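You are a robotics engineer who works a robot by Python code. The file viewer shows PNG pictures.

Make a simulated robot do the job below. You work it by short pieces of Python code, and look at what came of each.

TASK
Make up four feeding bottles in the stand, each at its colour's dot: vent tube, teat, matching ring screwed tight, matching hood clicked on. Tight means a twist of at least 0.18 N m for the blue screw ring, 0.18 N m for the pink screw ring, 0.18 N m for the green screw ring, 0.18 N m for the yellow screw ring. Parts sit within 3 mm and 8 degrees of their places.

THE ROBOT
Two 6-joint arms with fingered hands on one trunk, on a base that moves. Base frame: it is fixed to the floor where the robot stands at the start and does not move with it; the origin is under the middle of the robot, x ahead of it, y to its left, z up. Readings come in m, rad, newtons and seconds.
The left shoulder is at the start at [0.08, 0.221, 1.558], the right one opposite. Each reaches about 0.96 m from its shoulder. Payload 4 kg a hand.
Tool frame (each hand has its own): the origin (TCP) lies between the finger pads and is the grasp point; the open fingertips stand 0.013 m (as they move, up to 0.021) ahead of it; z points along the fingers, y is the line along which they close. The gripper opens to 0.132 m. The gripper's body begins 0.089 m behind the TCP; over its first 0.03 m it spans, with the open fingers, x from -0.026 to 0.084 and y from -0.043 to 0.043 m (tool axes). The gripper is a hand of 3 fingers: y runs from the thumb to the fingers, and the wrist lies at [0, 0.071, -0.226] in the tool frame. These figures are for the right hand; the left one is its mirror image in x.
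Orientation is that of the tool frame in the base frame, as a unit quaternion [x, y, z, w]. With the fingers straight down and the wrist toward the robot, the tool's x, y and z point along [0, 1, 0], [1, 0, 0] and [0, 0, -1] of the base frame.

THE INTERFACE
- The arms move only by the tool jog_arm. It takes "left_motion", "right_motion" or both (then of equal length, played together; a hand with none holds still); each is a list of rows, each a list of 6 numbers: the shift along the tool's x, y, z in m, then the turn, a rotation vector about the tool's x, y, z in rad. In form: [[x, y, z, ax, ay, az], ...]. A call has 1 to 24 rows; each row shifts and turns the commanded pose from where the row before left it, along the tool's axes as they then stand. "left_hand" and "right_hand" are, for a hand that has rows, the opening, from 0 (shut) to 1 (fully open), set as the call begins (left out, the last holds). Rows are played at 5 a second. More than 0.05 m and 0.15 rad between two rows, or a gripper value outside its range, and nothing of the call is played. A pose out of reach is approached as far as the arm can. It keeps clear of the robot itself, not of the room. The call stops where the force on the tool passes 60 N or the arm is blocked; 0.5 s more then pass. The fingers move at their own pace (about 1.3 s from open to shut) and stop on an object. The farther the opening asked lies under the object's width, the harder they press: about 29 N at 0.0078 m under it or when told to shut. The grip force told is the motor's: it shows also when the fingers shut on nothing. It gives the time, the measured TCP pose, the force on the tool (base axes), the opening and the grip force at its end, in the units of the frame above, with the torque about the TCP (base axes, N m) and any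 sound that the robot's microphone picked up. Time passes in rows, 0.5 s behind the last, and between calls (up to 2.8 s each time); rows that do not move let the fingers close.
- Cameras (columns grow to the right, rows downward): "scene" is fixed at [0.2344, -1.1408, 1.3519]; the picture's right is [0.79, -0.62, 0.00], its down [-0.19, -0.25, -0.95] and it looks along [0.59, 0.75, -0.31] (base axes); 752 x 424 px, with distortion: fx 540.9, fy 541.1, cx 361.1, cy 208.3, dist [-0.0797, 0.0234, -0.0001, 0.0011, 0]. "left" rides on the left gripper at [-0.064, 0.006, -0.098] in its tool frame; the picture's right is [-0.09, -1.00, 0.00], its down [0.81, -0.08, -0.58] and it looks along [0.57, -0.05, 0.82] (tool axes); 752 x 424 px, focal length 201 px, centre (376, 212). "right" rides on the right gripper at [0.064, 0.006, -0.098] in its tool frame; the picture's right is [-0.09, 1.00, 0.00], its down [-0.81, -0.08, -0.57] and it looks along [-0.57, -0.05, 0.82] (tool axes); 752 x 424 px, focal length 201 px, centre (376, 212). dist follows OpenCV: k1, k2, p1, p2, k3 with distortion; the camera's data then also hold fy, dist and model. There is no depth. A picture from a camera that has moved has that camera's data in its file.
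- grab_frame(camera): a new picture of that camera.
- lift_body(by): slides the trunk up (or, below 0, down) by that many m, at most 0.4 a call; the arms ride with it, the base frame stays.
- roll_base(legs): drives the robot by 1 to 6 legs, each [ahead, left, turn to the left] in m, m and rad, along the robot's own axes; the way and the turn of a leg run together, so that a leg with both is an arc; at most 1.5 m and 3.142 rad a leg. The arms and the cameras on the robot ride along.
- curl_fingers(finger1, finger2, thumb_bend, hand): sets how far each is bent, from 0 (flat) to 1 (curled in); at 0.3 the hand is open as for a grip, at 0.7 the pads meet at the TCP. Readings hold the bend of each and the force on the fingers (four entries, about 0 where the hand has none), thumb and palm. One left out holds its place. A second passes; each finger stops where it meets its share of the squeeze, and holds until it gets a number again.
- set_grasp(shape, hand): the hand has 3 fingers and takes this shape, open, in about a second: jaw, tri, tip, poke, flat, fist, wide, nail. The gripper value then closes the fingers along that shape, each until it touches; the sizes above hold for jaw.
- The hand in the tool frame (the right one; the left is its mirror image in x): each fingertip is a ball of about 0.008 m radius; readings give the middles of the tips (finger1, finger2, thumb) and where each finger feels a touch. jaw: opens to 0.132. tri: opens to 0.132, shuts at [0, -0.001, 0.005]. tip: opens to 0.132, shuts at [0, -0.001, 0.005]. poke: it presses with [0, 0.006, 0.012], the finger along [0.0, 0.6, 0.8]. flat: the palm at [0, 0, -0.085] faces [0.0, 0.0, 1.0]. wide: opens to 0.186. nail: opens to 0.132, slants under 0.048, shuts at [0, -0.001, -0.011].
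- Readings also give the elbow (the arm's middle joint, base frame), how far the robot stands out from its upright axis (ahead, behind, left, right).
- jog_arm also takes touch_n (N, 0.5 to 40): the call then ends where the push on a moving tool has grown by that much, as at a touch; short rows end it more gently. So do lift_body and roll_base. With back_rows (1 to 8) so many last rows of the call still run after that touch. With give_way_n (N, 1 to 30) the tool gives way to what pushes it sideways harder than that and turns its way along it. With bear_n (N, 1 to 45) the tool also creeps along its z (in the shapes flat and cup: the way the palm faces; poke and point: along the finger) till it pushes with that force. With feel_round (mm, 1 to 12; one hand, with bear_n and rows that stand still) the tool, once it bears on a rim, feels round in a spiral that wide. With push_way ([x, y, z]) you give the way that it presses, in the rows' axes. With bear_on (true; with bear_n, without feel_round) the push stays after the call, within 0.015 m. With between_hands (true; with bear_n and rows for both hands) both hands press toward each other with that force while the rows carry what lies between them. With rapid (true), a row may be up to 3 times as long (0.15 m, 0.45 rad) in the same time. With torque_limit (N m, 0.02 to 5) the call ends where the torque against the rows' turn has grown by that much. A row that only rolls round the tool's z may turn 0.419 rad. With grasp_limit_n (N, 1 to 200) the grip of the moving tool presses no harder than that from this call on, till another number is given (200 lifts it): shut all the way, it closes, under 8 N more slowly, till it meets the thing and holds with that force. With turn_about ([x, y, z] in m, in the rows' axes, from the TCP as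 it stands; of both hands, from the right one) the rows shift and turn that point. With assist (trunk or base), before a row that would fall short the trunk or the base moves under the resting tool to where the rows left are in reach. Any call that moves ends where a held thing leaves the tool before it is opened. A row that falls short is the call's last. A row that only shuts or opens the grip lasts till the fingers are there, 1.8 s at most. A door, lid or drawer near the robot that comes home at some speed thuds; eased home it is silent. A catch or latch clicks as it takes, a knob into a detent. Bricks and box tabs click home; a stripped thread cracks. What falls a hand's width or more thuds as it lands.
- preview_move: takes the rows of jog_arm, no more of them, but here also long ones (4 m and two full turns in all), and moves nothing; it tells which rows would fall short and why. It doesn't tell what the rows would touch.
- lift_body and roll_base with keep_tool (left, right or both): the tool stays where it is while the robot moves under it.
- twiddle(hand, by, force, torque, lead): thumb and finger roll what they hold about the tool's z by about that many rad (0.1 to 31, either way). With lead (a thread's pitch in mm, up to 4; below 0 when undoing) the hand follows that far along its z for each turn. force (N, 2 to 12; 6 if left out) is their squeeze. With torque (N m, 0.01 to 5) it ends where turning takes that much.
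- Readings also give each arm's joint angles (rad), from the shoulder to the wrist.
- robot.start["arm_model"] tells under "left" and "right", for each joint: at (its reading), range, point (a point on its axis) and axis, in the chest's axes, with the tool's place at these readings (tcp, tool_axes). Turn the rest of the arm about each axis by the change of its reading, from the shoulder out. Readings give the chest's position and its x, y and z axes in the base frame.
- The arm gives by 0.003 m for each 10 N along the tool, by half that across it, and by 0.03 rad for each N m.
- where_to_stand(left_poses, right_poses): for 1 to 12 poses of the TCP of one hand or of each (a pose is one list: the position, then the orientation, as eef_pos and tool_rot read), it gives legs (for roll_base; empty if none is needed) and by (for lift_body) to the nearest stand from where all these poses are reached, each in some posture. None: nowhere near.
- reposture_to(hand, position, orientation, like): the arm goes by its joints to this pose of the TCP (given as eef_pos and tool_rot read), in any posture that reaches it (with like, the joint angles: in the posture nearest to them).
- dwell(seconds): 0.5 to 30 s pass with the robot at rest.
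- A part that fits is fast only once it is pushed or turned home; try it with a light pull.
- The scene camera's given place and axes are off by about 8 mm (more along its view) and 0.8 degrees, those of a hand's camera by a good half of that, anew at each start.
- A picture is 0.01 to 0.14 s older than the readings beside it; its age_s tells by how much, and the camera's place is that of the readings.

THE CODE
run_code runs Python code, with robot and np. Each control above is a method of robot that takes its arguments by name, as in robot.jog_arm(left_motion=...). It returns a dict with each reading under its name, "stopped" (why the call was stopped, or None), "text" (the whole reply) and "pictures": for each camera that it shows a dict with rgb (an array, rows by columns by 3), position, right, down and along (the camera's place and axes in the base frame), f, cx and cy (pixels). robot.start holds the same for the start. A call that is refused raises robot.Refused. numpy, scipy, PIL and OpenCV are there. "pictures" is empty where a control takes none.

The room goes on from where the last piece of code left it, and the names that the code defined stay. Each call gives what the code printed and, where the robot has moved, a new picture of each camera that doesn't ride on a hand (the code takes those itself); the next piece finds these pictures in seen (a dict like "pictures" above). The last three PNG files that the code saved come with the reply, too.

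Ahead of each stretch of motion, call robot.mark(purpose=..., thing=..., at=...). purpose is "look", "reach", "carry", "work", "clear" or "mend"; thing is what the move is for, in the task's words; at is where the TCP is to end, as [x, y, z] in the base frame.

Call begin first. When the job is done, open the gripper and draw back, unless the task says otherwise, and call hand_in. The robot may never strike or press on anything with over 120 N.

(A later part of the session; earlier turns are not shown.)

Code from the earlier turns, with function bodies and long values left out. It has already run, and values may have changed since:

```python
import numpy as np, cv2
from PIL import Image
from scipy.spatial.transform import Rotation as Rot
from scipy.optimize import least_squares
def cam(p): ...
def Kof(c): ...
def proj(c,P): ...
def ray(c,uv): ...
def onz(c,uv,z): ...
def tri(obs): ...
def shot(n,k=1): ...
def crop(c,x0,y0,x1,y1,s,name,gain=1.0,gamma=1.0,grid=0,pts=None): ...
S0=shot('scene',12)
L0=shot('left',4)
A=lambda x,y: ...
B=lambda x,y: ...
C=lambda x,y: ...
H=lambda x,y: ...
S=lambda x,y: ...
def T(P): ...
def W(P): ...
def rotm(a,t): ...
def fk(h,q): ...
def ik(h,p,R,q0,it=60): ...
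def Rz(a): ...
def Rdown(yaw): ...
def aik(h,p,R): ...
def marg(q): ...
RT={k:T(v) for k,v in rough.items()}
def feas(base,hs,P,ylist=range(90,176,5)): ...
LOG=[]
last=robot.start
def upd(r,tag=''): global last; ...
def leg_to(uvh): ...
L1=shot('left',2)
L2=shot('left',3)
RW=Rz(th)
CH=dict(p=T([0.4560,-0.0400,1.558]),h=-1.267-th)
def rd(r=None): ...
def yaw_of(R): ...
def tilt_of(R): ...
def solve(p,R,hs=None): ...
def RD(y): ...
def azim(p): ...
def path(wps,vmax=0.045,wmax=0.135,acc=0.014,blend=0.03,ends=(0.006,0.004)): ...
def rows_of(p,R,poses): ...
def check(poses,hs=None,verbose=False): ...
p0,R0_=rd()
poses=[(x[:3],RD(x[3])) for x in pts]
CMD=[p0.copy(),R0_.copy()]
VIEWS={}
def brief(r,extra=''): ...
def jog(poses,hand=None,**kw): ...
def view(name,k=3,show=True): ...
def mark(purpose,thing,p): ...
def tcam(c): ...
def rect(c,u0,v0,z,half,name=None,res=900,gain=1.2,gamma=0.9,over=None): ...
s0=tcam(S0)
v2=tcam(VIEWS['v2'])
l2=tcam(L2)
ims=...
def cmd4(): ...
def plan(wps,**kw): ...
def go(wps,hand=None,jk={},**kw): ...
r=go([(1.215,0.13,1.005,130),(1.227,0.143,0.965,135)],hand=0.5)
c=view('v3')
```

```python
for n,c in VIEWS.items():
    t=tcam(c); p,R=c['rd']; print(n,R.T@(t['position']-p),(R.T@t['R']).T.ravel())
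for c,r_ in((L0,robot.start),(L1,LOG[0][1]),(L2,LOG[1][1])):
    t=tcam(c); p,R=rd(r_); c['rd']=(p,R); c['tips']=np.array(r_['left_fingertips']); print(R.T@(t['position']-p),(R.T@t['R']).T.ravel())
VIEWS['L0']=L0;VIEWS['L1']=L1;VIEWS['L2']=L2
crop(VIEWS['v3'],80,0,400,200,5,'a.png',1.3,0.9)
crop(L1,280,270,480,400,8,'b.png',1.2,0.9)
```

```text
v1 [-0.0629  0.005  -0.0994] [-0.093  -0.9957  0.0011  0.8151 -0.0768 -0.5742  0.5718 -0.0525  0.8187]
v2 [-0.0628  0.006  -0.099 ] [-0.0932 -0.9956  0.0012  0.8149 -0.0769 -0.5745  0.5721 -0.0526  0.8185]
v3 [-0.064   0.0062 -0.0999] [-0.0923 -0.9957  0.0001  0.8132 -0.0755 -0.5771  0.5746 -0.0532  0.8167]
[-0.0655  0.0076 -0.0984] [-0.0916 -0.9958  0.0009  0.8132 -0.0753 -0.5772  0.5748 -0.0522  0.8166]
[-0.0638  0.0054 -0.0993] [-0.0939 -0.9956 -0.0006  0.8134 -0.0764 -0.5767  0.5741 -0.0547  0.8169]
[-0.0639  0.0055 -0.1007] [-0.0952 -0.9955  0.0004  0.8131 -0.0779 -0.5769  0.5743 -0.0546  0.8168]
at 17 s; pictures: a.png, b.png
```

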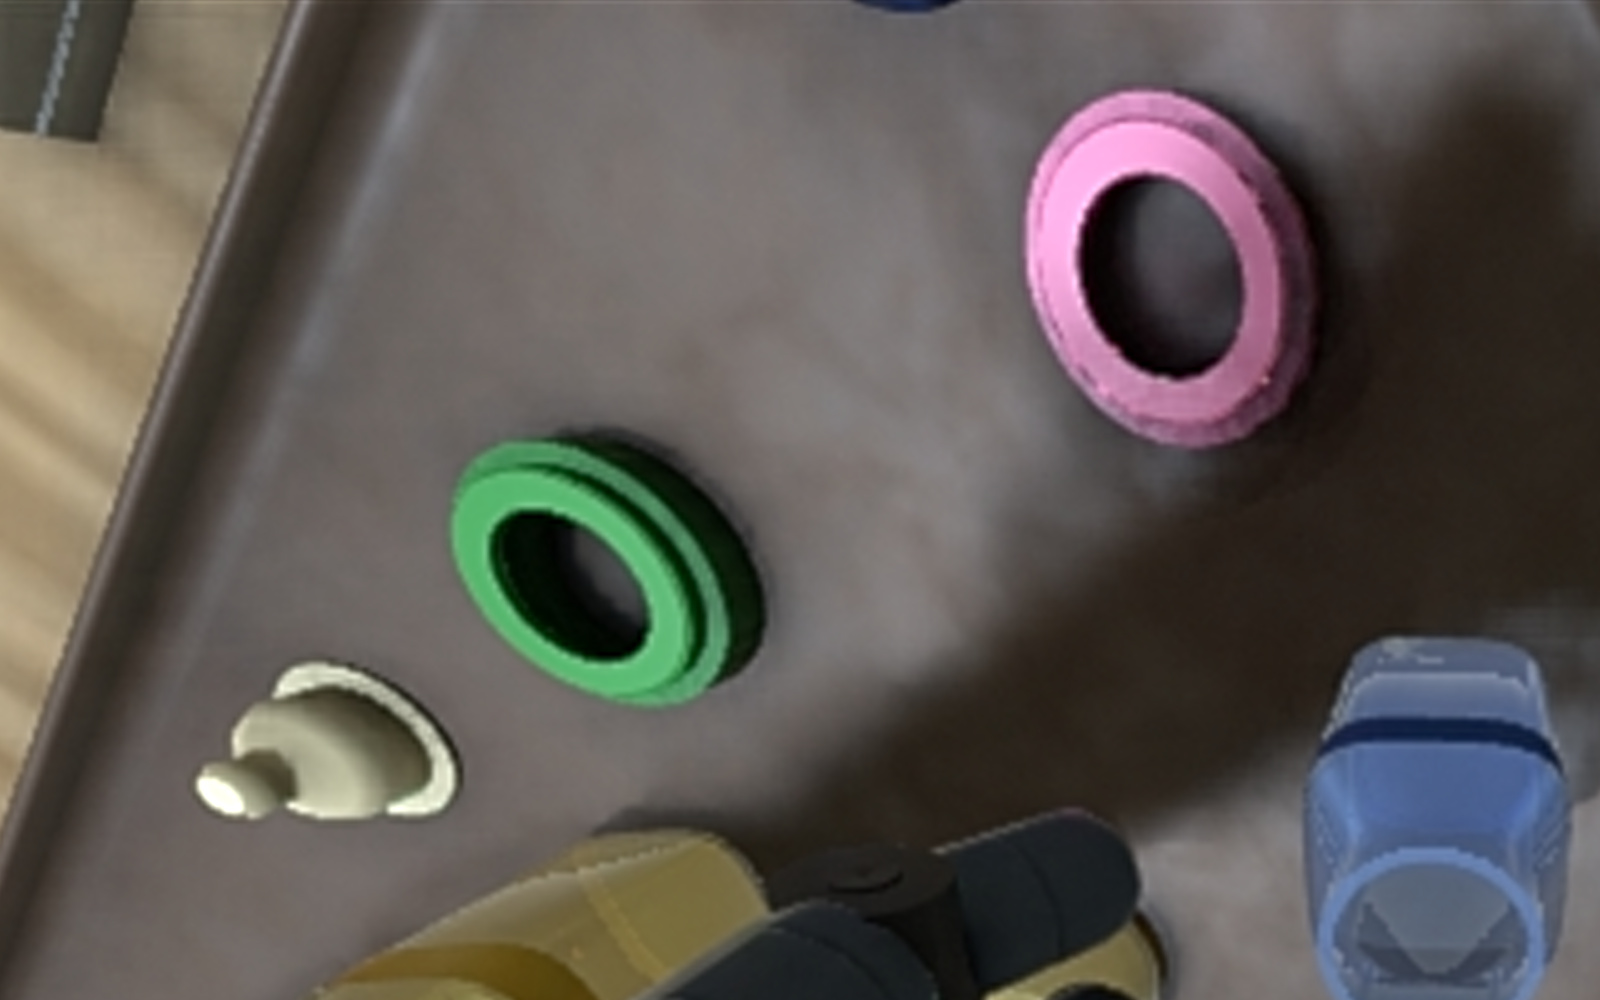

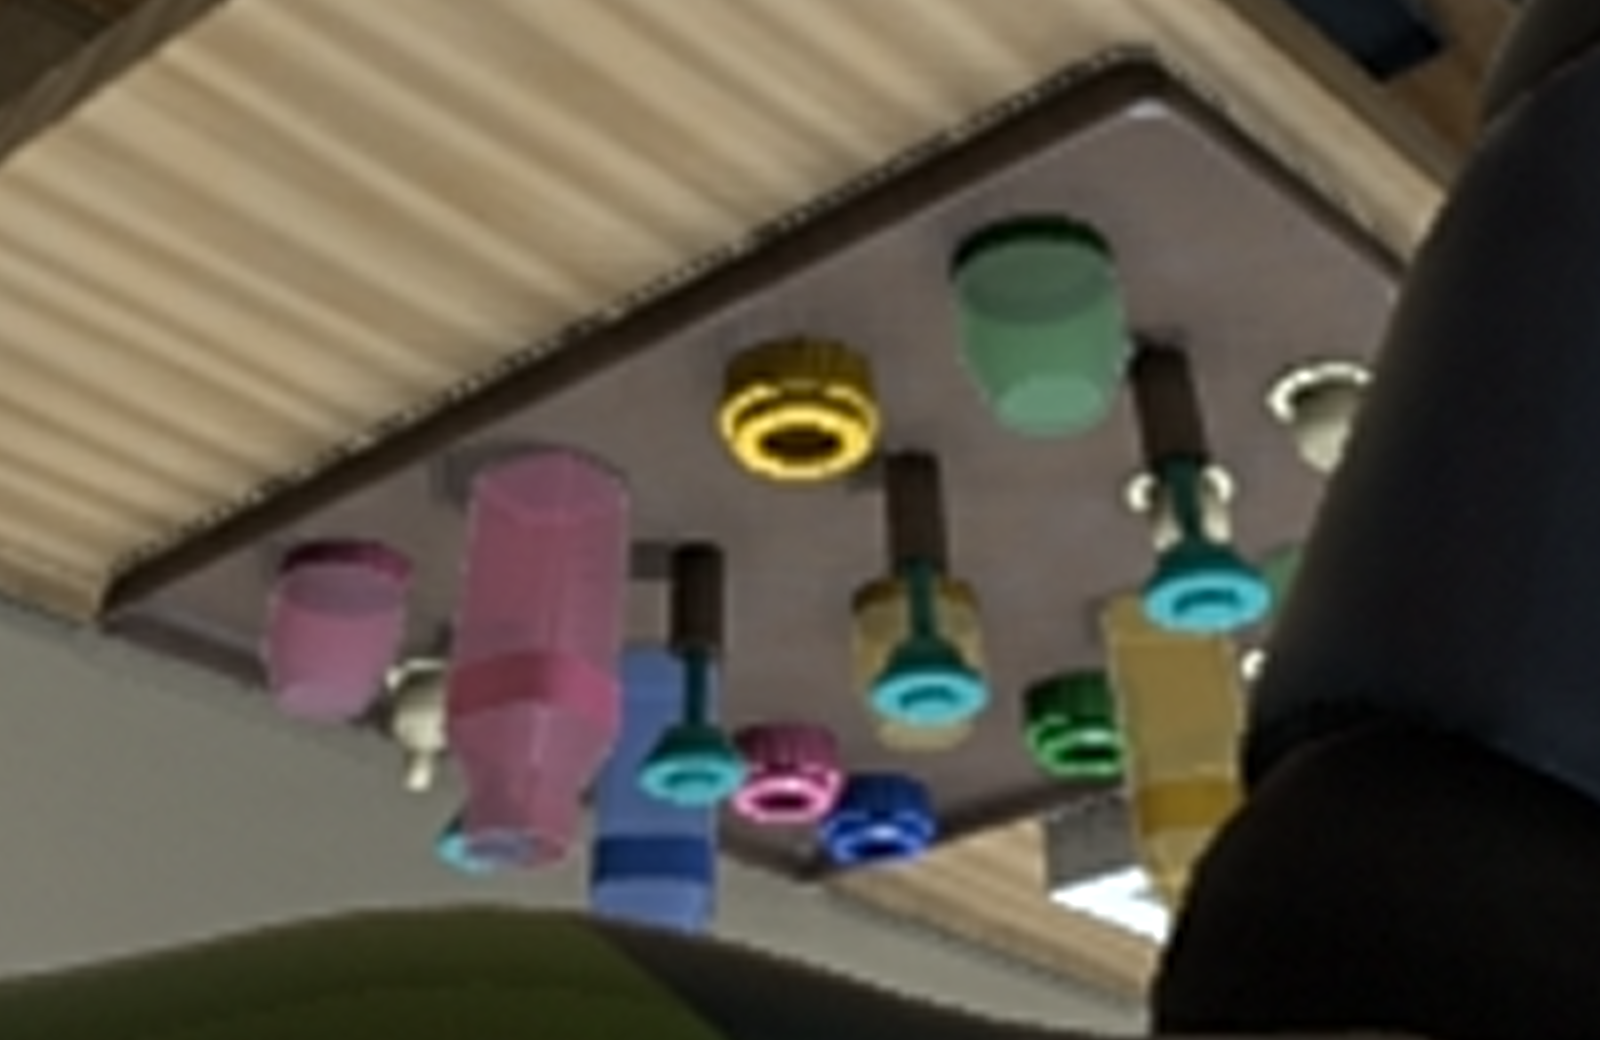

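```python
def mk(x0,y0,s): return lambda x,y:(x0+x/s,y0+y/s)
a2=mk(130,0,5); a3=mk(80,0,5); b3=mk(250,60,4); bl2=mk(220,200,5); bl1=mk(280,270,8)
OBS={'v2':dict(ring_green=a2(191,317),vent3=a2(1090,646),vent2=a2(972,1018),vent1=a2(891,1260),ring_yellow=a2(1205,1025),b_pink=a2(1423,848),b_yellow=a2(168,828),teat3=a2(82,660),teat1=a2(757,1205),hood_green=a2(1113,1267),hood_yellow=a2(712,598)),
'v3':dict(ring_green=a3(570,585),ring_pink=a3(1160,276),teat3=a3(220,795),b_blue=b3(464,519),vent3=b3(407,769),vent2=b3(197,901),vent1=b3(48,1000),ring_yellow=b3(347,884),b_pink=b3(562,977),teat4=b3(837,384),hood_green=b3(207,1007),b_yellow=H(288,466),b_green=H(232,528)),
'L2':dict(ring_yellow=bl2(871,419),vent2=bl2(974,621),vent3=bl2(783,695),vent4=bl2(627,762),ring_pink=bl2(838,741),ring_blue=bl2(903,781),ring_green=bl2(1059,703),b_pink=bl2(654,724),b_blue=bl2(747,868),hood_green=bl2(1086,356)),
'L1':dict(ring_yellow=bl1(800,441),vent1=bl1(1207,606),vent2=bl1(930,700),vent3=bl1(691,780),ring_pink=bl1(785,801),ring_blue=bl1(878,846),hood_green=bl1(1047,405),b_pink=bl1(516,848)),
'S':dict(ring_yellow=A(1236,958),ring_green=A(1222,364),ring_blue=B(320,270),vent1=A(665,603),vent2=A(1178,549),vent3=B(268,500),vent4=B(742,452),b_green=A(668,145),b_blue=B(530,200),b_pink=B(430,498),teat1=A(462,668),teat3=A(847,298),teat4=B(953,563),hood_green=A(728,922),hood_yellow=A(1368,482))}
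MT=np.array([-0.0638,0.0059,-0.0994])
MR=Rot.from_matrix([c['rd'][1].T@tcam(c)['R'] for c in VIEWS.values()]).mean().as_matrix()
def corr(t,he,d=None):
    t=dict(t); t['position']=t['position']+t['R']@he[:3]; t['R']=t['R']@Rot.from_rotvec(he[3:6]).as_matrix()
    if d is not None: t['position']=t['position']+d[:3]; t['R']=Rot.from_rotvec(d[3:]).as_matrix()@t['R']
    return t
names=sorted({k for o in OBS.values() for k in o}); vs=[v for v in OBS if v!='S']
TC={v:tcam(VIEWS[v]) for v in VIEWS}
def unpack(x):
    he=x[:6]; sc=x[6:12]; d=x[12:12+6*len(vs)].reshape(-1,6); P=x[12+6*len(vs):].reshape(-1,3)
    cams={v:corr(TC[v],he,d[i]) for i,v in enumerate(vs)}; cams['S']=corr(s0,sc)
    return he,sc,d,dict(zip(names,P)),cams
def res(x):
    he,sc,d,P,cams=unpack(x); o=[he[:3]/0.004,he[3:]/0.008,sc[:3]/0.008,sc[3:]/0.014,(d[:,:3]/0.0006).ravel(),(d[:,3:]/0.001).ravel()]
    for v,ob in OBS.items():
        o.append(((proj(cams[v],[P[k] for k in ob])-np.array(list(ob.values())))/0.4).ravel())
    for g in('ring','vent','b_','teat','hood'):
        z=np.array([P[k][2] for k in names if k.startswith(g)]); o.append((z-z.mean())/0.0003)
    return np.concatenate(o)
x0=np.r_[np.zeros(12+6*len(vs)),np.ravel([RT[k] for k in names])]
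so=least_squares(res,x0,loss='soft_l1',x_scale=0.001); he,sc,d,P,cams=unpack(so.x)
cov=np.linalg.inv(so.jac.T@so.jac); print('he',he,np.sqrt(np.diag(cov))[:6],'\nsc',sc,'\n',d*1000)
for k in names: print(k,P[k])
for v,ob in OBS.items(): print(v,(proj(cams[v],[P[k] for k in ob])-np.array(list(ob.values()))).round(1).tolist())
def toolcam(he):
    return corr(dict(position=MT,R=MR,f=200.9,fy=200.9,cx=376.,cy=212.,dist=np.zeros(5)),he)
def sph(c,P,r=0.008,n=40):
    d=P-c['position']; D=np.linalg.norm(d); d=d/D; a=np.cross(d,[1,0,0]);a/=np.linalg.norm(a); b=np.cross(d,a); t=np.linspace(0,2*np.pi,n,endpoint=False)[:,None]
    return P-d*r*r/D+r*np.sqrt(1-r*r/D/D)*(a*np.cos(t)+b*np.sin(t))
tc=toolcam(he)
for n,f in(('v3','a.png'),('v2','b.png')):
    crop(VIEWS[n],200,130,520,260,5,f,1.8,0.7,pts=np.vstack([proj(tc,sph(tc,p)) for p in VIEWS[n]['tips']]))
```

```text
he [ 0.0076 -0.     -0.0014 -0.0079  0.002  -0.0005] [0.0015 0.0027 0.0034 0.0016 0.003  0.0031] 
sc [ 0.0013  0.0058 -0.0003  0.0111 -0.0153  0.0039] 
 [[ 0.2061 -0.0504  0.4671 -0.0044  0.0942  0.1832]
 [-0.1685 -0.0109 -0.2536  0.0471  0.1213 -0.1371]
 [ 0.0305  0.0403  0.0416  0.3799 -0.16    0.0607]
 [-0.0686  0.0324 -0.1572 -0.2796  0.3346 -0.08  ]]
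b_blue [1.2154 0.1322 0.9174]
b_green [0.9452 0.2378 0.9174]
b_pink [ 1.125  -0.0207  0.9175]
b_yellow [1.0191 0.2334 0.9172]
hood_green [ 0.9027 -0.0218  0.8518]
hood_yellow [1.0909 0.1524 0.8518]
ring_blue [1.2446 0.3147 0.8286]
ring_green [1.0972 0.2813 0.8287]
ring_pink [1.2351 0.2348 0.8287]
ring_yellow [ 1.0065 -0.0164  0.8287]
teat1 [0.8739 0.1126 0.8464]
teat3 [1.0062 0.3056 0.8464]
teat4 [1.2949 0.0695 0.8464]
vent1 [0.9074 0.0582 0.8825]
vent2 [1.0164 0.0594 0.8827]
vent3 [1.1262 0.0607 0.8826]
vent4 [1.2369 0.0634 0.8826]
v2 [[0.1, -0.2], [0.1, 0.1], [-0.2, -0.1], [0.3, -0.0], [0.1, 0.3], [-0.1, -0.1], [-1.6, -0.0], [0.1, 0.2], [-0.0, 0.1], [0.3, -0.2], [0.0, -0.0]]
v3 [[0.0, 0.0], [-0.1, 0.0], [-0.1, -0.2], [0.0, -0.0], [-0.0, -0.1], [0.1, 0.0], [-2.3, 0.1], [0.1, -0.5], [0.2, 0.0], [-0.1, -0.0], [-0.6, 0.2], [0.2, 0.4], [0.1, -0.1]]
L2 [[0.1, 0.2], [-0.0, -0.4], [0.2, 0.1], [-0.1, -0.3], [-0.1, 0.3], [-0.1, 0.4], [0.9, -0.1], [0.0, -0.1], [-0.1, 0.0], [-0.2, 0.1]]
L1 [[-0.1, 0.1], [-0.2, 0.1], [-0.1, 0.2], [0.2, 0.3], [-0.3, -0.4], [-0.1, -0.0], [0.5, -0.2], [0.2, -0.3]]
S [[-0.1, 0.0], [0.0, 0.2], [-0.2, 0.1], [0.1, 0.1], [-0.1, 0.2], [0.2, 0.1], [-0.0, -0.3], [-0.3, -0.7], [-0.2, -0.0], [-0.1, 0.2], [0.1, -0.0], [0.2, -0.2], [0.1, 0.1], [0.1, -0.0], [-0.0, -0.0]]
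at 17 s; pictures: a.png, b.png
```

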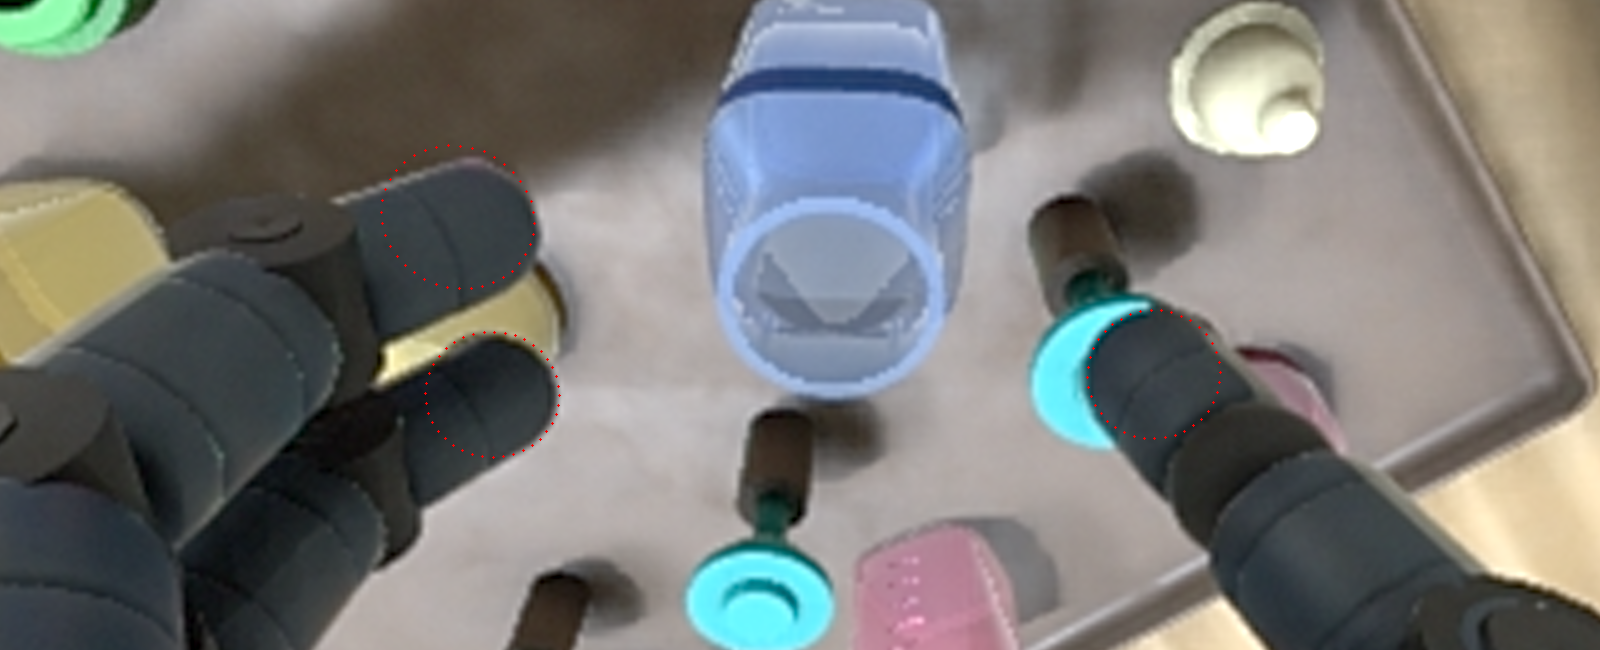

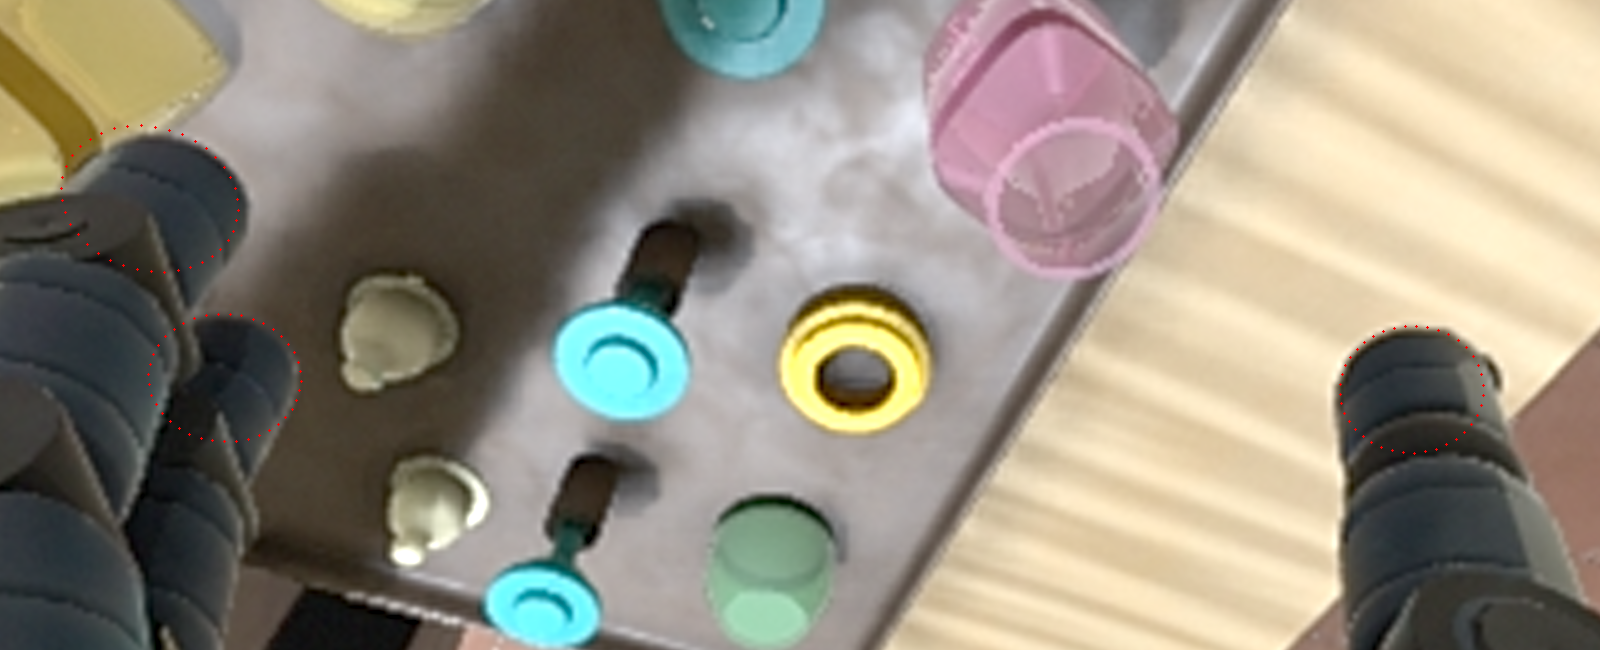

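```python
from scipy.ndimage import map_coordinates, gaussian_filter1d
def circ(P,r,n=48,a0=0,a1=360,R=None):
    t=np.radians(np.linspace(a0,a1,n,endpoint=(a1-a0<360))); X=np.stack([r*np.cos(t),r*np.sin(t),0*t],1)
    if R is not None: X=X@R.T
    return np.array(P)+X
def normals(uv,closed=True):
    d=(np.roll(uv,-1,0)-np.roll(uv,1,0)) if closed else np.gradient(uv,axis=0)
    n=np.stack([d[:,1],-d[:,0]],1); n/=np.linalg.norm(n,axis=1)[:,None]+1e-9
    if np.mean(np.sum(n*(uv-uv.mean(0)),1))<0: n=-n
    return n
def edges(c,uv,n,w=2.5,pol=0,col=None,thr=4):
    """pol>0: brighter (along col) inside; pol<0: brighter outside"""
    s=np.arange(-w-1,w+1.01,0.2); X=uv[:,None]+s[None,:,None]*n[:,None]
    im=c['rgb']; pr=np.stack([map_coordinates(im[...,k],[X[...,1],X[...,0]],order=1,mode='nearest') for k in range(3)],-1)
    g=gaussian_filter1d(pr,2.5,axis=1,order=1)/0.2
    if pol==0: m=np.linalg.norm(g,axis=2)
    else:
        col=np.ones(3) if col is None else np.array(col,float); m=-pol*(g@(col/np.linalg.norm(col)))
    ww=m*np.exp(-0.5*(s/(w*0.9))**2)[None]; ww[:,np.abs(s)>w]=-1e9
    pk=(m>=np.roll(m,1,1))&(m>=np.roll(m,-1,1)); ww[~pk]=-1e9
    i=np.clip(ww.argmax(1),1,len(s)-2); k=np.arange(len(uv)); a,b,cc=m[k,i-1],m[k,i],m[k,i+1]
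    off=s[i]+0.2*np.clip(0.5*(a-cc)/np.minimum(a-2*b+cc,-1e-6),-1,1)
    ok=(b>thr)&(ww.max(1)>0)&(uv[:,0]>3)&(uv[:,0]<748)&(uv[:,1]>3)&(uv[:,1]<420)
    return uv+off[:,None]*n,ok
def fitc(c,P,r,pol=0,col=None,fix='z',arc=(0,360),R=None,ws=(4,2.5,1.5),n=64):
    """fit a circle; fix: 'z' (free radius), 'r' (free height), 'zr' both fixed"""
    x=np.r_[P,r]; free={'z':[0,1,3],'r':[0,1,2],'zr':[0,1]}[fix]
    for w in ws:
        uv=proj(c,circ(x[:3],x[3],n,*arc,R=R)); nn=normals(uv,arc[1]-arc[0]>=360); e,ok=edges(c,uv,nn,w,pol,col)
        def f(y):
            xx=x.copy(); xx[free]=y; return (np.sum((proj(c,circ(xx[:3],xx[3],n,*arc,R=R))-e)*nn,1))[ok]
        so=least_squares(f,x[free],loss='cauchy',f_scale=0.3*w/1.5,x_scale=0.001); x[free]=so.x
    return x,(round(float(np.median(np.abs(so.fun))),2),int(np.sum(np.abs(so.fun)<0.5)))
TEAL=(-1,1,1)
for v in('v2','v3','L2'):
    c=cams[v]
    for k in OBS[v]:
        if k.startswith('ring'): print(v,k,*fitc(c,P[k],0.014,-1,ws=(2,1.5,1)))
        if k.startswith('vent'): print(v,k,*fitc(c,P[k]-[0,0,0.003],0.018,1,TEAL,ws=(2,1.5,1)))
        if k.startswith('b_'): print(v,k,*fitc(c,P[k],0.0175,1,ws=(2,1.5,1)))
```

```text
v2 ring_green [1.0962 0.2817 0.8287 0.0152] (0.06, 64)
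v2 vent3 [1.126  0.061  0.8796 0.019 ] (0.12, 60)
v2 vent2 [1.0152 0.0596 0.8797 0.0191] (0.07, 64)
v2 vent1 [0.9041 0.0583 0.8795 0.0193] (0.1, 64)
v2 ring_yellow [ 1.0052 -0.0167  0.8287  0.0149] (0.06, 64)
v2 b_pink [ 1.124  -0.0212  0.9175  0.019 ] (0.15, 56)
v2 b_yellow [1.0182 0.2319 0.9172 0.0192] (0.1, 61)
v3 ring_green [1.0967 0.2809 0.8287 0.0152] (0.07, 64)
v3 ring_pink [1.2349 0.2342 0.8287 0.0152] (0.09, 63)
v3 b_blue [1.2148 0.1314 0.9174 0.019 ] (0.13, 57)
v3 vent3 [1.1252 0.0597 0.8796 0.0192] (0.07, 64)
v3 vent2 [1.0144 0.0584 0.8797 0.0195] (0.06, 64)
v3 vent1 [0.9021 0.0576 0.8795 0.0203] (0.07, 39)
v3 ring_yellow [ 1.0047 -0.0173  0.8287  0.0148] (0.08, 64)
v3 b_pink [ 1.1259 -0.0186  0.9175  0.0166] (0.17, 24)
v3 b_yellow [1.0185 0.2312 0.9172 0.0187] (0.11, 29)
v3 b_green [0.9434 0.2368 0.9174 0.0193] (0.14, 60)
L2 ring_yellow [ 1.007  -0.0153  0.8287  0.0149] (0.05, 64)
L2 vent2 [1.0186 0.0631 0.8797 0.0194] (0.13, 64)
L2 vent3 [1.1298 0.0654 0.8796 0.0196] (0.21, 62)
L2 vent4 [1.2412 0.0671 0.8796 0.0195] (0.19, 60)
L2 ring_pink [1.2374 0.238  0.8287 0.013 ] (0.11, 64)
L2 ring_blue [1.2463 0.3182 0.8286 0.0139] (0.1, 64)
L2 ring_green [1.0984 0.2838 0.8287 0.014 ] (0.11, 64)
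L2 b_pink [ 1.1259 -0.0186  0.9175  0.0199] (0.17, 43)
L2 b_blue [1.2192 0.1371 0.9174 0.021 ] (0.24, 31)
at 17 s; pictures: none, as the robot has not moved
```

```python
FEAT={k:np.array(P[k][:2]) for k in names if not k.startswith(('teat','hood'))}
GRP={'ring':[0.8287,0.015],'vent':[0.8796,0.0191],'b_':[0.9174,0.019]}
POL={'ring':(-1,None),'vent':(1,TEAL),'b_':(1,None)}
grp=lambda k:[g for g in GRP if k.startswith(g)][0]
USE={'v1':['ring_green','vent3','vent2','vent1','ring_yellow','b_pink','b_yellow'],'v2':['ring_green','vent3','vent2','vent1','ring_yellow','b_pink','b_yellow'],'v3':['ring_green','ring_pink','b_blue','vent3','vent2','ring_yellow','b_green'],
'L2':['ring_yellow','vent2','vent3','ring_pink','ring_green'],'L1':['ring_yellow','vent1','vent2','vent3'],'S':['ring_yellow','ring_green','ring_blue','vent1','vent2','vent4']}
HE=he.copy(); SC=sc.copy(); DV={v:np.zeros(6) for v in VIEWS}
TIPV={'v3':[(0,),(1,),(2,)],'v2':[(0,),(1,)]}
def tipnom(t):
    t=np.array(t).copy(); t[:,0]=[-0.012,0.012,0]; return t
def BA(its=(2,1.5,1),verbose=True):
    global HE,SC
    vs=[v for v in USE if v!='S']; fs=sorted({k for u in USE.values() for k in u}); gs=list(GRP)
    for v in vs: DV.setdefault(v,np.zeros(6)); TC[v]=tcam(VIEWS[v])
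    x=np.r_[HE,SC,np.ravel([DV[v] for v in vs]),np.ravel([FEAT[k] for k in fs]),np.ravel([GRP[g] for g in gs])]
    def un(x):
        i=12+6*len(vs); j=i+2*len(fs); d=x[12:i].reshape(-1,6)
        cs={v:corr(TC[v],x[:6],d[n]) for n,v in enumerate(vs)}; cs['S']=corr(s0,x[6:12])
        return cs,d,dict(zip(fs,x[i:j].reshape(-1,2))),dict(zip(gs,x[j:].reshape(-1,2)))
    def model(x):
        cs,d,F,G=un(x); o=[]
        for v,u in USE.items():
            for k in u: z,r=G[grp(k)]; o.append(proj(cs[v],circ([*F[k],z],r,32)))
        tc=toolcam(x[:6])
        for v,ts in TIPV.items():
            for (i,) in ts: o.append(proj(tc,sph(tc,tipnom(VIEWS[v]['tips'])[i],0.008,32)))
        return o
    meta=[(v,k) for v,u in USE.items() for k in u]+[(v,i) for v,ts in TIPV.items() for (i,) in ts]
    for w in its:
        E=[]
        for (v,k),uv in zip(meta,model(x)):
            c=s0 if v=='S' else VIEWS[v]; nn=normals(uv)
            if isinstance(k,str): e,ok=edges(c,uv,nn,w,*POL[grp(k)]); wt=ok/0.5/(2 if v[0] in'SL' else 1)
            else:
                e,ok=edges(c,uv,nn,w+1,-1,thr=8); dirn=np.array([1,0.]) if k<2 else np.array([-0.7,-0.7]); wt=(ok&(nn@dirn>0.3))/2.0
            E.append((e,nn,wt))
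        def f(x):
            d=x[12:12+6*len(vs)].reshape(-1,6)
            o=[np.sum((uv-e)*nn,1)*wt for uv,(e,nn,wt) in zip(model(x),E)]; o=np.concatenate(o); o=np.sign(o)*np.sqrt(np.log1p(o*o))
            return np.r_[o,x[:3]/0.004,x[3:6]/0.008,x[6:9]/0.008,x[9:12]/0.014,(d[:,:3]/0.0005).ravel(),(d[:,3:]/0.001).ravel()]
        so=least_squares(f,x,x_scale=0.001,max_nfev=15); x=so.x
    cs,d,F,G=un(x); HE=x[:6].copy(); SC=x[6:12].copy(); FEAT.update(F); GRP.update({g:list(G[g]) for g in G}); DV.update(dict(zip(vs,d)))
    if verbose:
        print('HE',HE,np.sqrt(np.diag(np.linalg.inv(so.jac.T@so.jac)))[:6]); print('SC',SC); print({v:(DV[v]*1000).round(2).tolist() for v in vs}); print({g:np.round(GRP[g],4).tolist() for g in GRP}); print({k:FEAT[k].round(4).tolist() for k in fs})
        print([(m,round(float(np.median(np.abs(np.sum((uv-e)*nn,1))[wt>0])),2)) for m,uv,(e,nn,wt) in zip(meta,model(x),E)])
    return cs
cams=BA()
def CAM(v): return corr(tcam(VIEWS[v]),HE,DV.get(v))
def rsq(P,a,rc,ang,n=8):
    o=[]
    for k in range(4):
        cx=np.array([a-rc,a-rc,0]); t=np.linspace(0,np.pi/2,4)
        seg=np.r_[np.stack([np.full(n,a),np.linspace(-(a-rc),a-rc,n+2)[1:-1],np.zeros(n)],1),cx+rc*np.stack([np.cos(t),np.sin(t),0*t],1)]
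        o.append(seg@Rz(np.radians(ang)+k*np.pi/2).T)
    return np.vstack(o)+np.array(P)
c=CAM('v3'); zb=GRP['b_'][0]
Image.fromarray(np.hstack([rect(c,*FEAT['b_blue'],z,0.045,res=750,gain=1.6) for z in(zb-0.037,zb-0.115)])).save('a.png')
cS=cams['S']; b=FEAT['b_pink']
for z in (0.0,0.01,0.02,0.03,0.04,0.05,0.06,0.11,0.12): print(z,proj(cS,[[*b,zb-z],[b[0],b[1]-0.022,zb-z]]).round(1).tolist())
crop(cS,450,250,510,330,12,'b.png',1.6,0.8,grid=5)
```

```text
HE [ 0.0077 -0.0002 -0.0034 -0.0054  0.0032  0.0033] [0.0004 0.0003 0.0007 0.0011 0.0012 0.0016]
SC [-0.0001  0.0014 -0.0051  0.0086 -0.0136  0.0053]
{'v1': [-0.08, 0.11, 0.09, -0.03, -0.08, -0.29], 'v2': [-0.19, 0.11, 0.11, -0.11, 0.15, -0.38], 'v3': [0.2, -0.19, -0.3, 0.09, -0.2, 0.76], 'L2': [0.15, -0.04, 0.16, 0.2, -0.36, -0.3], 'L1': [-0.06, 0.03, -0.05, -0.15, 0.0, 0.22]}
{'ring': [0.8289, 0.0151], 'vent': [0.8811, 0.0191], 'b_': [0.9173, 0.0192]}
{'b_blue': [1.216, 0.1317], 'b_green': [0.9447, 0.2381], 'b_pink': [1.1249, -0.0212], 'b_yellow': [1.0203, 0.2326], 'ring_blue': [1.2452, 0.3143], 'ring_green': [1.0986, 0.2822], 'ring_pink': [1.237, 0.2352], 'ring_yellow': [1.0066, -0.0162], 'vent1': [0.9074, 0.0593], 'vent2': [1.0174, 0.0602], 'vent3': [1.1278, 0.0613], 'vent4': [1.2378, 0.0622]}
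[(('v1', 'ring_green'), 0.09), (('v1', 'vent3'), 0.13), (('v1', 'vent2'), 0.11), (('v1', 'vent1'), 0.09), (('v1', 'ring_yellow'), 0.13), (('v1', 'b_pink'), 0.11), (('v1', 'b_yellow'), 0.08), (('v2', 'ring_green'), 0.11), (('v2', 'vent3'), 0.15), (('v2', 'vent2'), 0.07), (('v2', 'vent1'), 0.11), (('v2', 'ring_yellow'), 0.13), (('v2', 'b_pink'), 0.13), (('v2', 'b_yellow'), 0.1), (('v3', 'ring_green'), 0.09), (('v3', 'ring_pink'), 0.1), (('v3', 'b_blue'), 0.1), (('v3', 'vent3'), 0.13), (('v3', 'vent2'), 0.15), (('v3', 'ring_yellow'), 0.16), (('v3', 'b_green'), 0.14), (('L2', 'ring_yellow'), 0.09), (('L2', 'vent2'), 0.15), (('L2', 'vent3'), 0.24), (('L2', 'ring_pink'), 0.41), (('L2', 'ring_green'), 0.26), (('L1', 'ring_yellow'), 0.21), (('L1', 'vent1'), 0.25), (('L1', 'vent2'), 0.19), (('L1', 'vent3'), 0.44), (('S', 'ring_yellow'), 0.21), (('S', 'ring_green'), 0.3), (('S', 'ring_blue'), 0.2), (('S', 'vent1'), 0.16), (('S', 'vent2'), 0.19), (('S', 'vent4'), 0.24), (('v3', 0), 0.6), (('v3', 1), 0.93), (('v3', 2), 0.17), (('v2', 0), 0.51), (('v2', 1), 0.86)]
0.0 [[477.3, 265.7], [481.9, 270.1]]
0.01 [[477.0, 270.3], [481.6, 274.8]]
0.02 [[476.7, 274.9], [481.3, 279.5]]
0.03 [[476.4, 279.5], [481.0, 284.2]]
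0.04 [[476.1, 284.0], [480.6, 288.8]]
0.05 [[475.8, 288.6], [480.3, 293.4]]
0.06 [[475.5, 293.0], [480.0, 297.9]]
0.11 [[474.1, 315.1], [478.4, 320.3]]
0.12 [[473.8, 319.4], [478.1, 324.7]]
at 17 s; pictures: a.png, b.png
```

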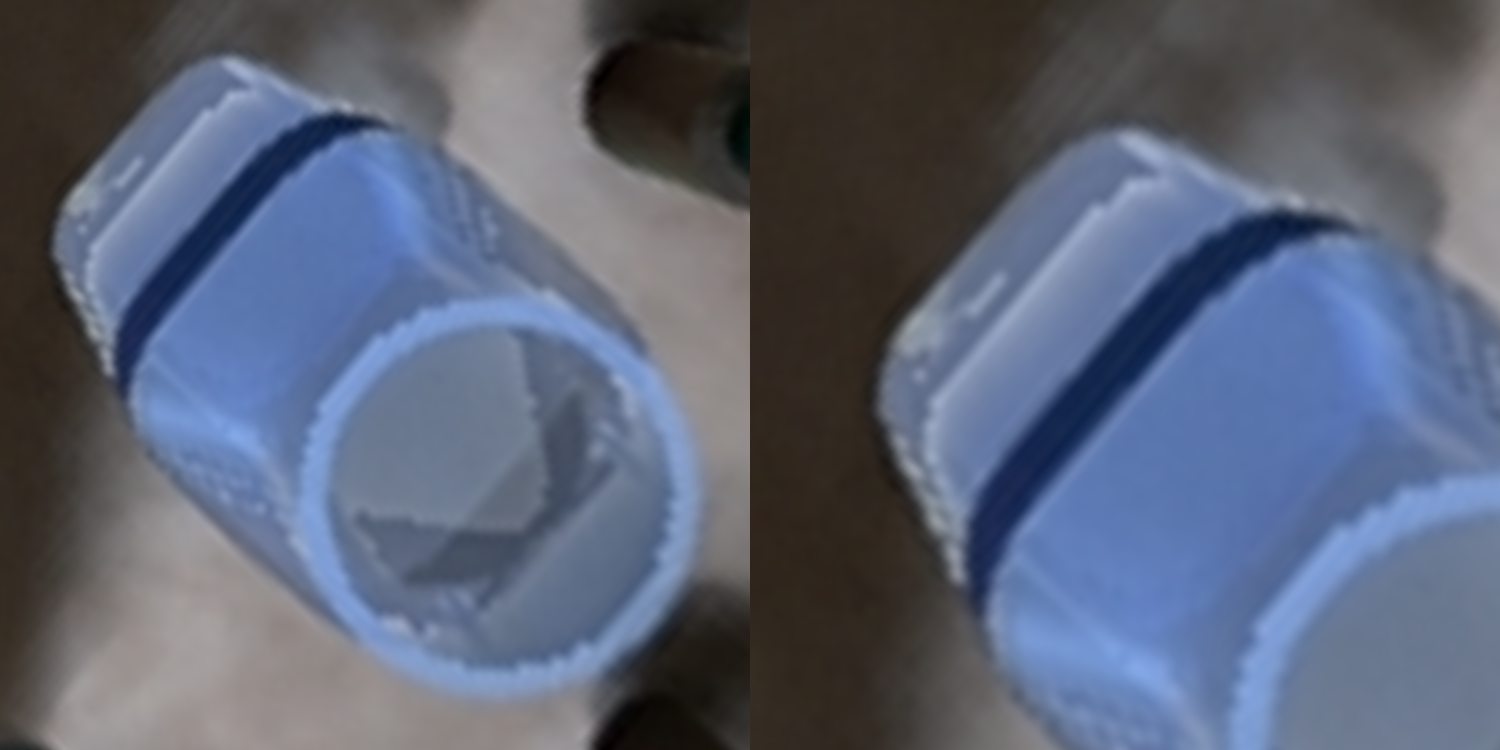

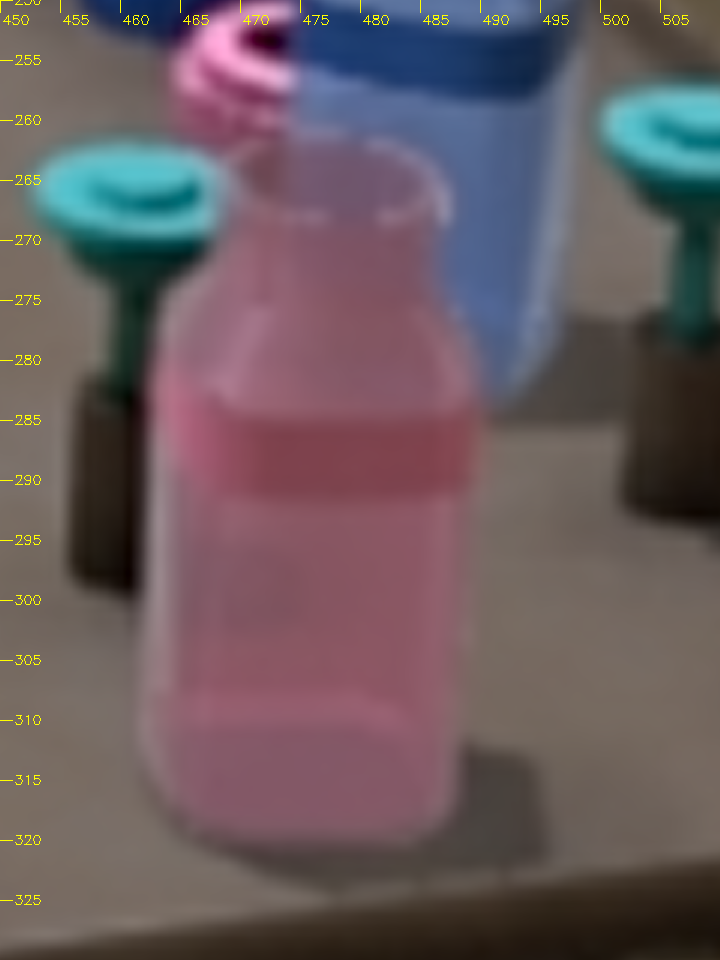

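```python
def actual(c):
    t=tcam(c); R=t['R']@MR.T; return t['position']-R@MT,R
def sync(name=None,k=3,show=False):
    name=name or 'w%d'%len(VIEWS); c=view(name,k,show); p,R=actual(c)
    print(name,'actual',p,round(yaw_of(R),2),tilt_of(R).round(2),'dcmd',((p-CMD[0])*1000).round(1))
    CMD[0],CMD[1]=p,R; return CAM(name)
for v in('v1','v2','v3'): print(v,actual(VIEWS[v])[0],VIEWS[v]['rd'][0],VIEWS[v]['cmd'][0])
CMD[0],CMD[1]=actual(VIEWS['v3'])
def tcp_for(c2,z,yaw,off): 
    o=RD(yaw)@np.array([off[0],off[1],0]); return (c2[0]-o[0],c2[1]-o[1],z,yaw)
g=tcp_for(FEAT['b_blue'],0.912,135,(0,0.001))
mark('reach','blue bottle',g)
r=go([(g[0],g[1],0.94,135),g],blend=0.015)
c=sync('v4'); x,q=fitc(c,[*FEAT['b_blue'],GRP['b_'][0]],0.0192,1); print(x,q,'in tool',CMD[1].T@(x[:3]-CMD[0]))
crop(c,250,90,520,300,5,'a.png',1.4,0.85,pts=proj(c,circ(x[:3],x[3])))
```

```text
v1 [1.1291 0.0356 1.0223] [1.1295 0.0365 1.0225] [1.13 0.03 1.02]
v2 [1.1285 0.0355 1.0228] [1.1294 0.0356 1.0233] [1.13 0.03 1.02]
v3 [1.2268 0.1455 0.9635] [1.227  0.1453 0.963 ] [1.227 0.143 0.965]
{'margin': np.float64(0.434), 'forearm_low': np.float64(1.038), 'dq': np.float64(0.04), 'n': 4}
t=18.4 p=[1.2191 0.1293 0.912 ] yaw=134.8 tilt=[0.12 0.23] dcmd=[ 2.3 -1.7  0. ] F=[ 0.3 -0.2  0.1] M=[ 0.02 -0.01  0.02] w=0.0656 g=0.1 chestz=1.3568 stop=None 
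   | left joints allow a turn about the tool's z of: [1.222, -0.349]
v4 actual [1.2201 0.1316 0.9127] 134.86 [0.24 0.23] dcmd [3.4 0.6 0.7]
[1.2173 0.1337 0.9173 0.0193] (0.1, 58) in tool [ 0.0005  0.0035 -0.0045]
at 18 s; pictures: scene, a.png
```

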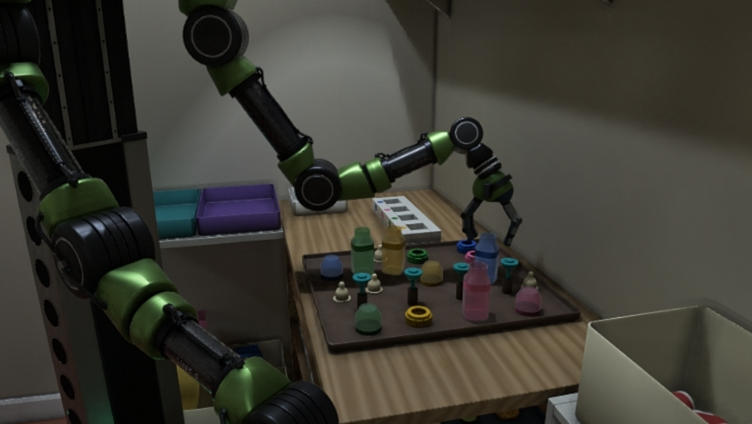

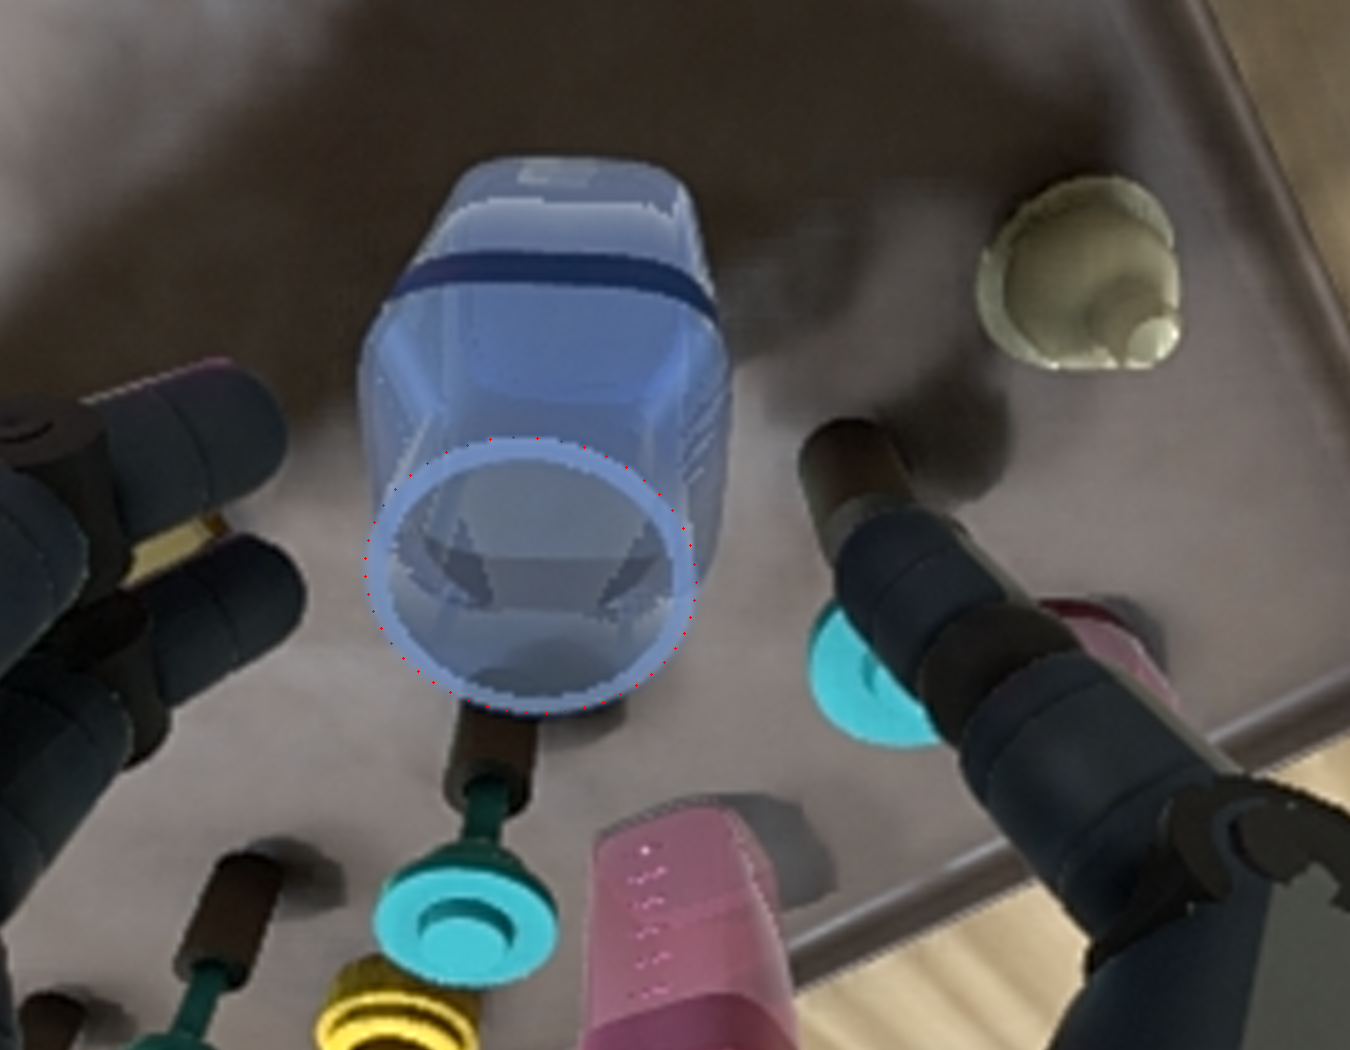

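```python
import inspect
crop(VIEWS['v4'],0,0,752,424,2,'a.png',1.15,0.9)
SIGP=0.001
def BA(its=(2,1.5,1),verbose=True):
    global HE,SC
    vs=[v for v in USE if v!='S']; fs=sorted({k for u in USE.values() for k in u}); gs=list(GRP)
    for v in vs: DV.setdefault(v,np.zeros(6)); TC[v]=tcam(VIEWS[v])
    x=np.r_[HE,SC,np.ravel([DV[v] for v in vs]),np.ravel([FEAT[k] for k in fs]),np.ravel([GRP[g] for g in gs])]
    def un(x):
        i=12+6*len(vs); j=i+2*len(fs); d=x[12:i].reshape(-1,6)
        cs={v:corr(TC[v],x[:6],d[n]) for n,v in enumerate(vs)}; cs['S']=corr(s0,x[6:12])
        return cs,d,dict(zip(fs,x[i:j].reshape(-1,2))),dict(zip(gs,x[j:].reshape(-1,2)))
    def model(x):
        cs,d,F,G=un(x); o=[]
        for v,u in USE.items():
            for k in u: z,r=G[grp(k)]; o.append(proj(cs[v],circ([*F[k],z],r,32)))
        tc=toolcam(x[:6])
        for v,ts in TIPV.items():
            for (i,) in ts: o.append(proj(tc,sph(tc,tipnom(VIEWS[v]['tips'])[i],0.008,32)))
        return o
    meta=[(v,k) for v,u in USE.items() for k in u]+[(v,i) for v,ts in TIPV.items() for (i,) in ts]
    dr=np.array([VIEWS[v]['rd'][0]-actual(VIEWS[v])[0] for v in vs])/2
    for w in its:
        E=[]
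        for (v,k),uv in zip(meta,model(x)):
            c=s0 if v=='S' else VIEWS[v]; nn=normals(uv)
            if isinstance(k,str): e,ok=edges(c,uv,nn,w,*POL[grp(k)]); wt=ok/0.5/(2 if v[0] in'SL' else 1)
            else:
                e,ok=edges(c,uv,nn,w+1,-1,thr=8); dirn=np.array([1,0.]) if k<2 else np.array([-0.7,-0.7]); wt=(ok&(nn@dirn>0.3))/2.0
            E.append((e,nn,wt))
        def f(x):
            d=x[12:12+6*len(vs)].reshape(-1,6)
            o=[np.sum((uv-e)*nn,1)*wt for uv,(e,nn,wt) in zip(model(x),E)]; o=np.concatenate(o); o=np.sign(o)*np.sqrt(np.log1p(o*o))
            return np.r_[o,x[:3]/0.004,x[3:6]/0.008,x[6:9]/0.008,x[9:12]/0.014,((d[:,:3]-dr)/SIGP).ravel(),(d[:,3:]/0.002).ravel()]
        so=least_squares(f,x,x_scale=0.001,max_nfev=15); x=so.x
    cs,d,F,G=un(x); HE=x[:6].copy(); SC=x[6:12].copy(); FEAT.update(F); GRP.update({g:list(G[g]) for g in G}); DV.update(dict(zip(vs,d)))
    if verbose:
        print('HE',HE,np.sqrt(np.diag(np.linalg.inv(so.jac.T@so.jac)))[:6]); print('SC',SC); print({v:(DV[v]*1000).round(2).tolist() for v in vs}); print({g:np.round(GRP[g],4).tolist() for g in GRP}); print({k:FEAT[k].round(4).tolist() for k in fs})
        print([(m,round(float(np.median(np.abs(np.sum((uv-e)*nn,1))[wt>0])),2)) for m,uv,(e,nn,wt) in zip(meta,model(x),E) if np.median(np.abs(np.sum((uv-e)*nn,1))[wt>0])>0.2])
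    return cs
USE['v4']=['ring_green','b_blue','vent3','vent2','b_green']
cams=BA((3,2,1.5,1))
def true(v):
    p,R=actual(VIEWS[v]); d=DV.get(v,np.zeros(6)); dR=Rot.from_rotvec(d[3:]).as_matrix(); cp=tcam(VIEWS[v])['position']
    return cp+d[:3]+dR@(p-cp),dR@R
for v in('v1','v2','v3','v4'): print(v,true(v)[0],actual(VIEWS[v])[0],VIEWS[v]['rd'][0],VIEWS[v]['cmd'][0],tilt_of(true(v)[1]))
p,R=true('v4'); print(R.T@(np.r_[FEAT['b_blue'],GRP['b_'][0]]-p))
```

```text
HE [ 0.0078 -0.0001 -0.0037 -0.0053  0.0031  0.0032] [0.0004 0.0003 0.0008 0.0013 0.0016 0.0019]
SC [-0.0003  0.0015 -0.0055  0.0088 -0.0132  0.0054]
{'v1': [0.11, 0.37, 0.15, -0.32, -0.79, -0.9], 'v2': [0.02, 0.32, 0.12, -0.26, -0.38, -1.09], 'v3': [0.79, 0.17, -0.46, -0.16, -0.13, 0.48], 'L2': [0.44, -0.12, -0.21, 0.63, -0.73, -0.45], 'L1': [0.1, -0.19, -0.06, -0.36, -0.22, 0.41], 'v4': [-0.85, -1.65, -0.5, -0.07, 0.8, 1.69]}
{'ring': [0.8288, 0.0152], 'vent': [0.8809, 0.0191], 'b_': [0.9175, 0.0192]}
{'b_blue': [1.2169, 0.1322], 'b_green': [0.946, 0.2386], 'b_pink': [1.1254, -0.021], 'b_yellow': [1.021, 0.2328], 'ring_blue': [1.2459, 0.3148], 'ring_green': [1.0992, 0.2827], 'ring_pink': [1.2377, 0.2357], 'ring_yellow': [1.0069, -0.016], 'vent1': [0.9077, 0.0596], 'vent2': [1.0179, 0.0605], 'vent3': [1.1282, 0.0615], 'vent4': [1.2385, 0.0625]}
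[(('L2', 'vent3'), 0.23), (('L2', 'ring_pink'), 0.43), (('L2', 'ring_green'), 0.26), (('L1', 'ring_yellow'), 0.21), (('L1', 'vent1'), 0.26), (('L1', 'vent3'), 0.44), (('S', 'ring_yellow'), 0.22), (('S', 'ring_green'), 0.31), (('S', 'ring_blue'), 0.2), (('S', 'vent4'), 0.24), (('v3', 0), 0.53), (('v3', 1), 0.88), (('v2', 0), 0.42), (('v2', 1), 0.98)]
v1 [1.1293 0.036  1.0224] [1.1291 0.0356 1.0223] [1.1295 0.0365 1.0225] [1.13 0.03 1.02] [-0.0987  0.0882]
v2 [1.1286 0.0359 1.0229] [1.1285 0.0355 1.0228] [1.1294 0.0356 1.0233] [1.13 0.03 1.02] [-0.1468  0.0872]
v3 [1.2277 0.1456 0.9631] [1.2268 0.1455 0.9635] [1.227  0.1453 0.963 ] [1.227 0.143 0.965] [ 0.1141 -0.2659]
v4 [1.2193 0.1298 0.9123] [1.2201 0.1316 0.9127] [1.2191 0.1293 0.912 ] [1.2168 0.131  0.912 ] [0.1934 0.227 ]
[-0.      0.0033 -0.0053]
at 18 s; pictures: a.png
```

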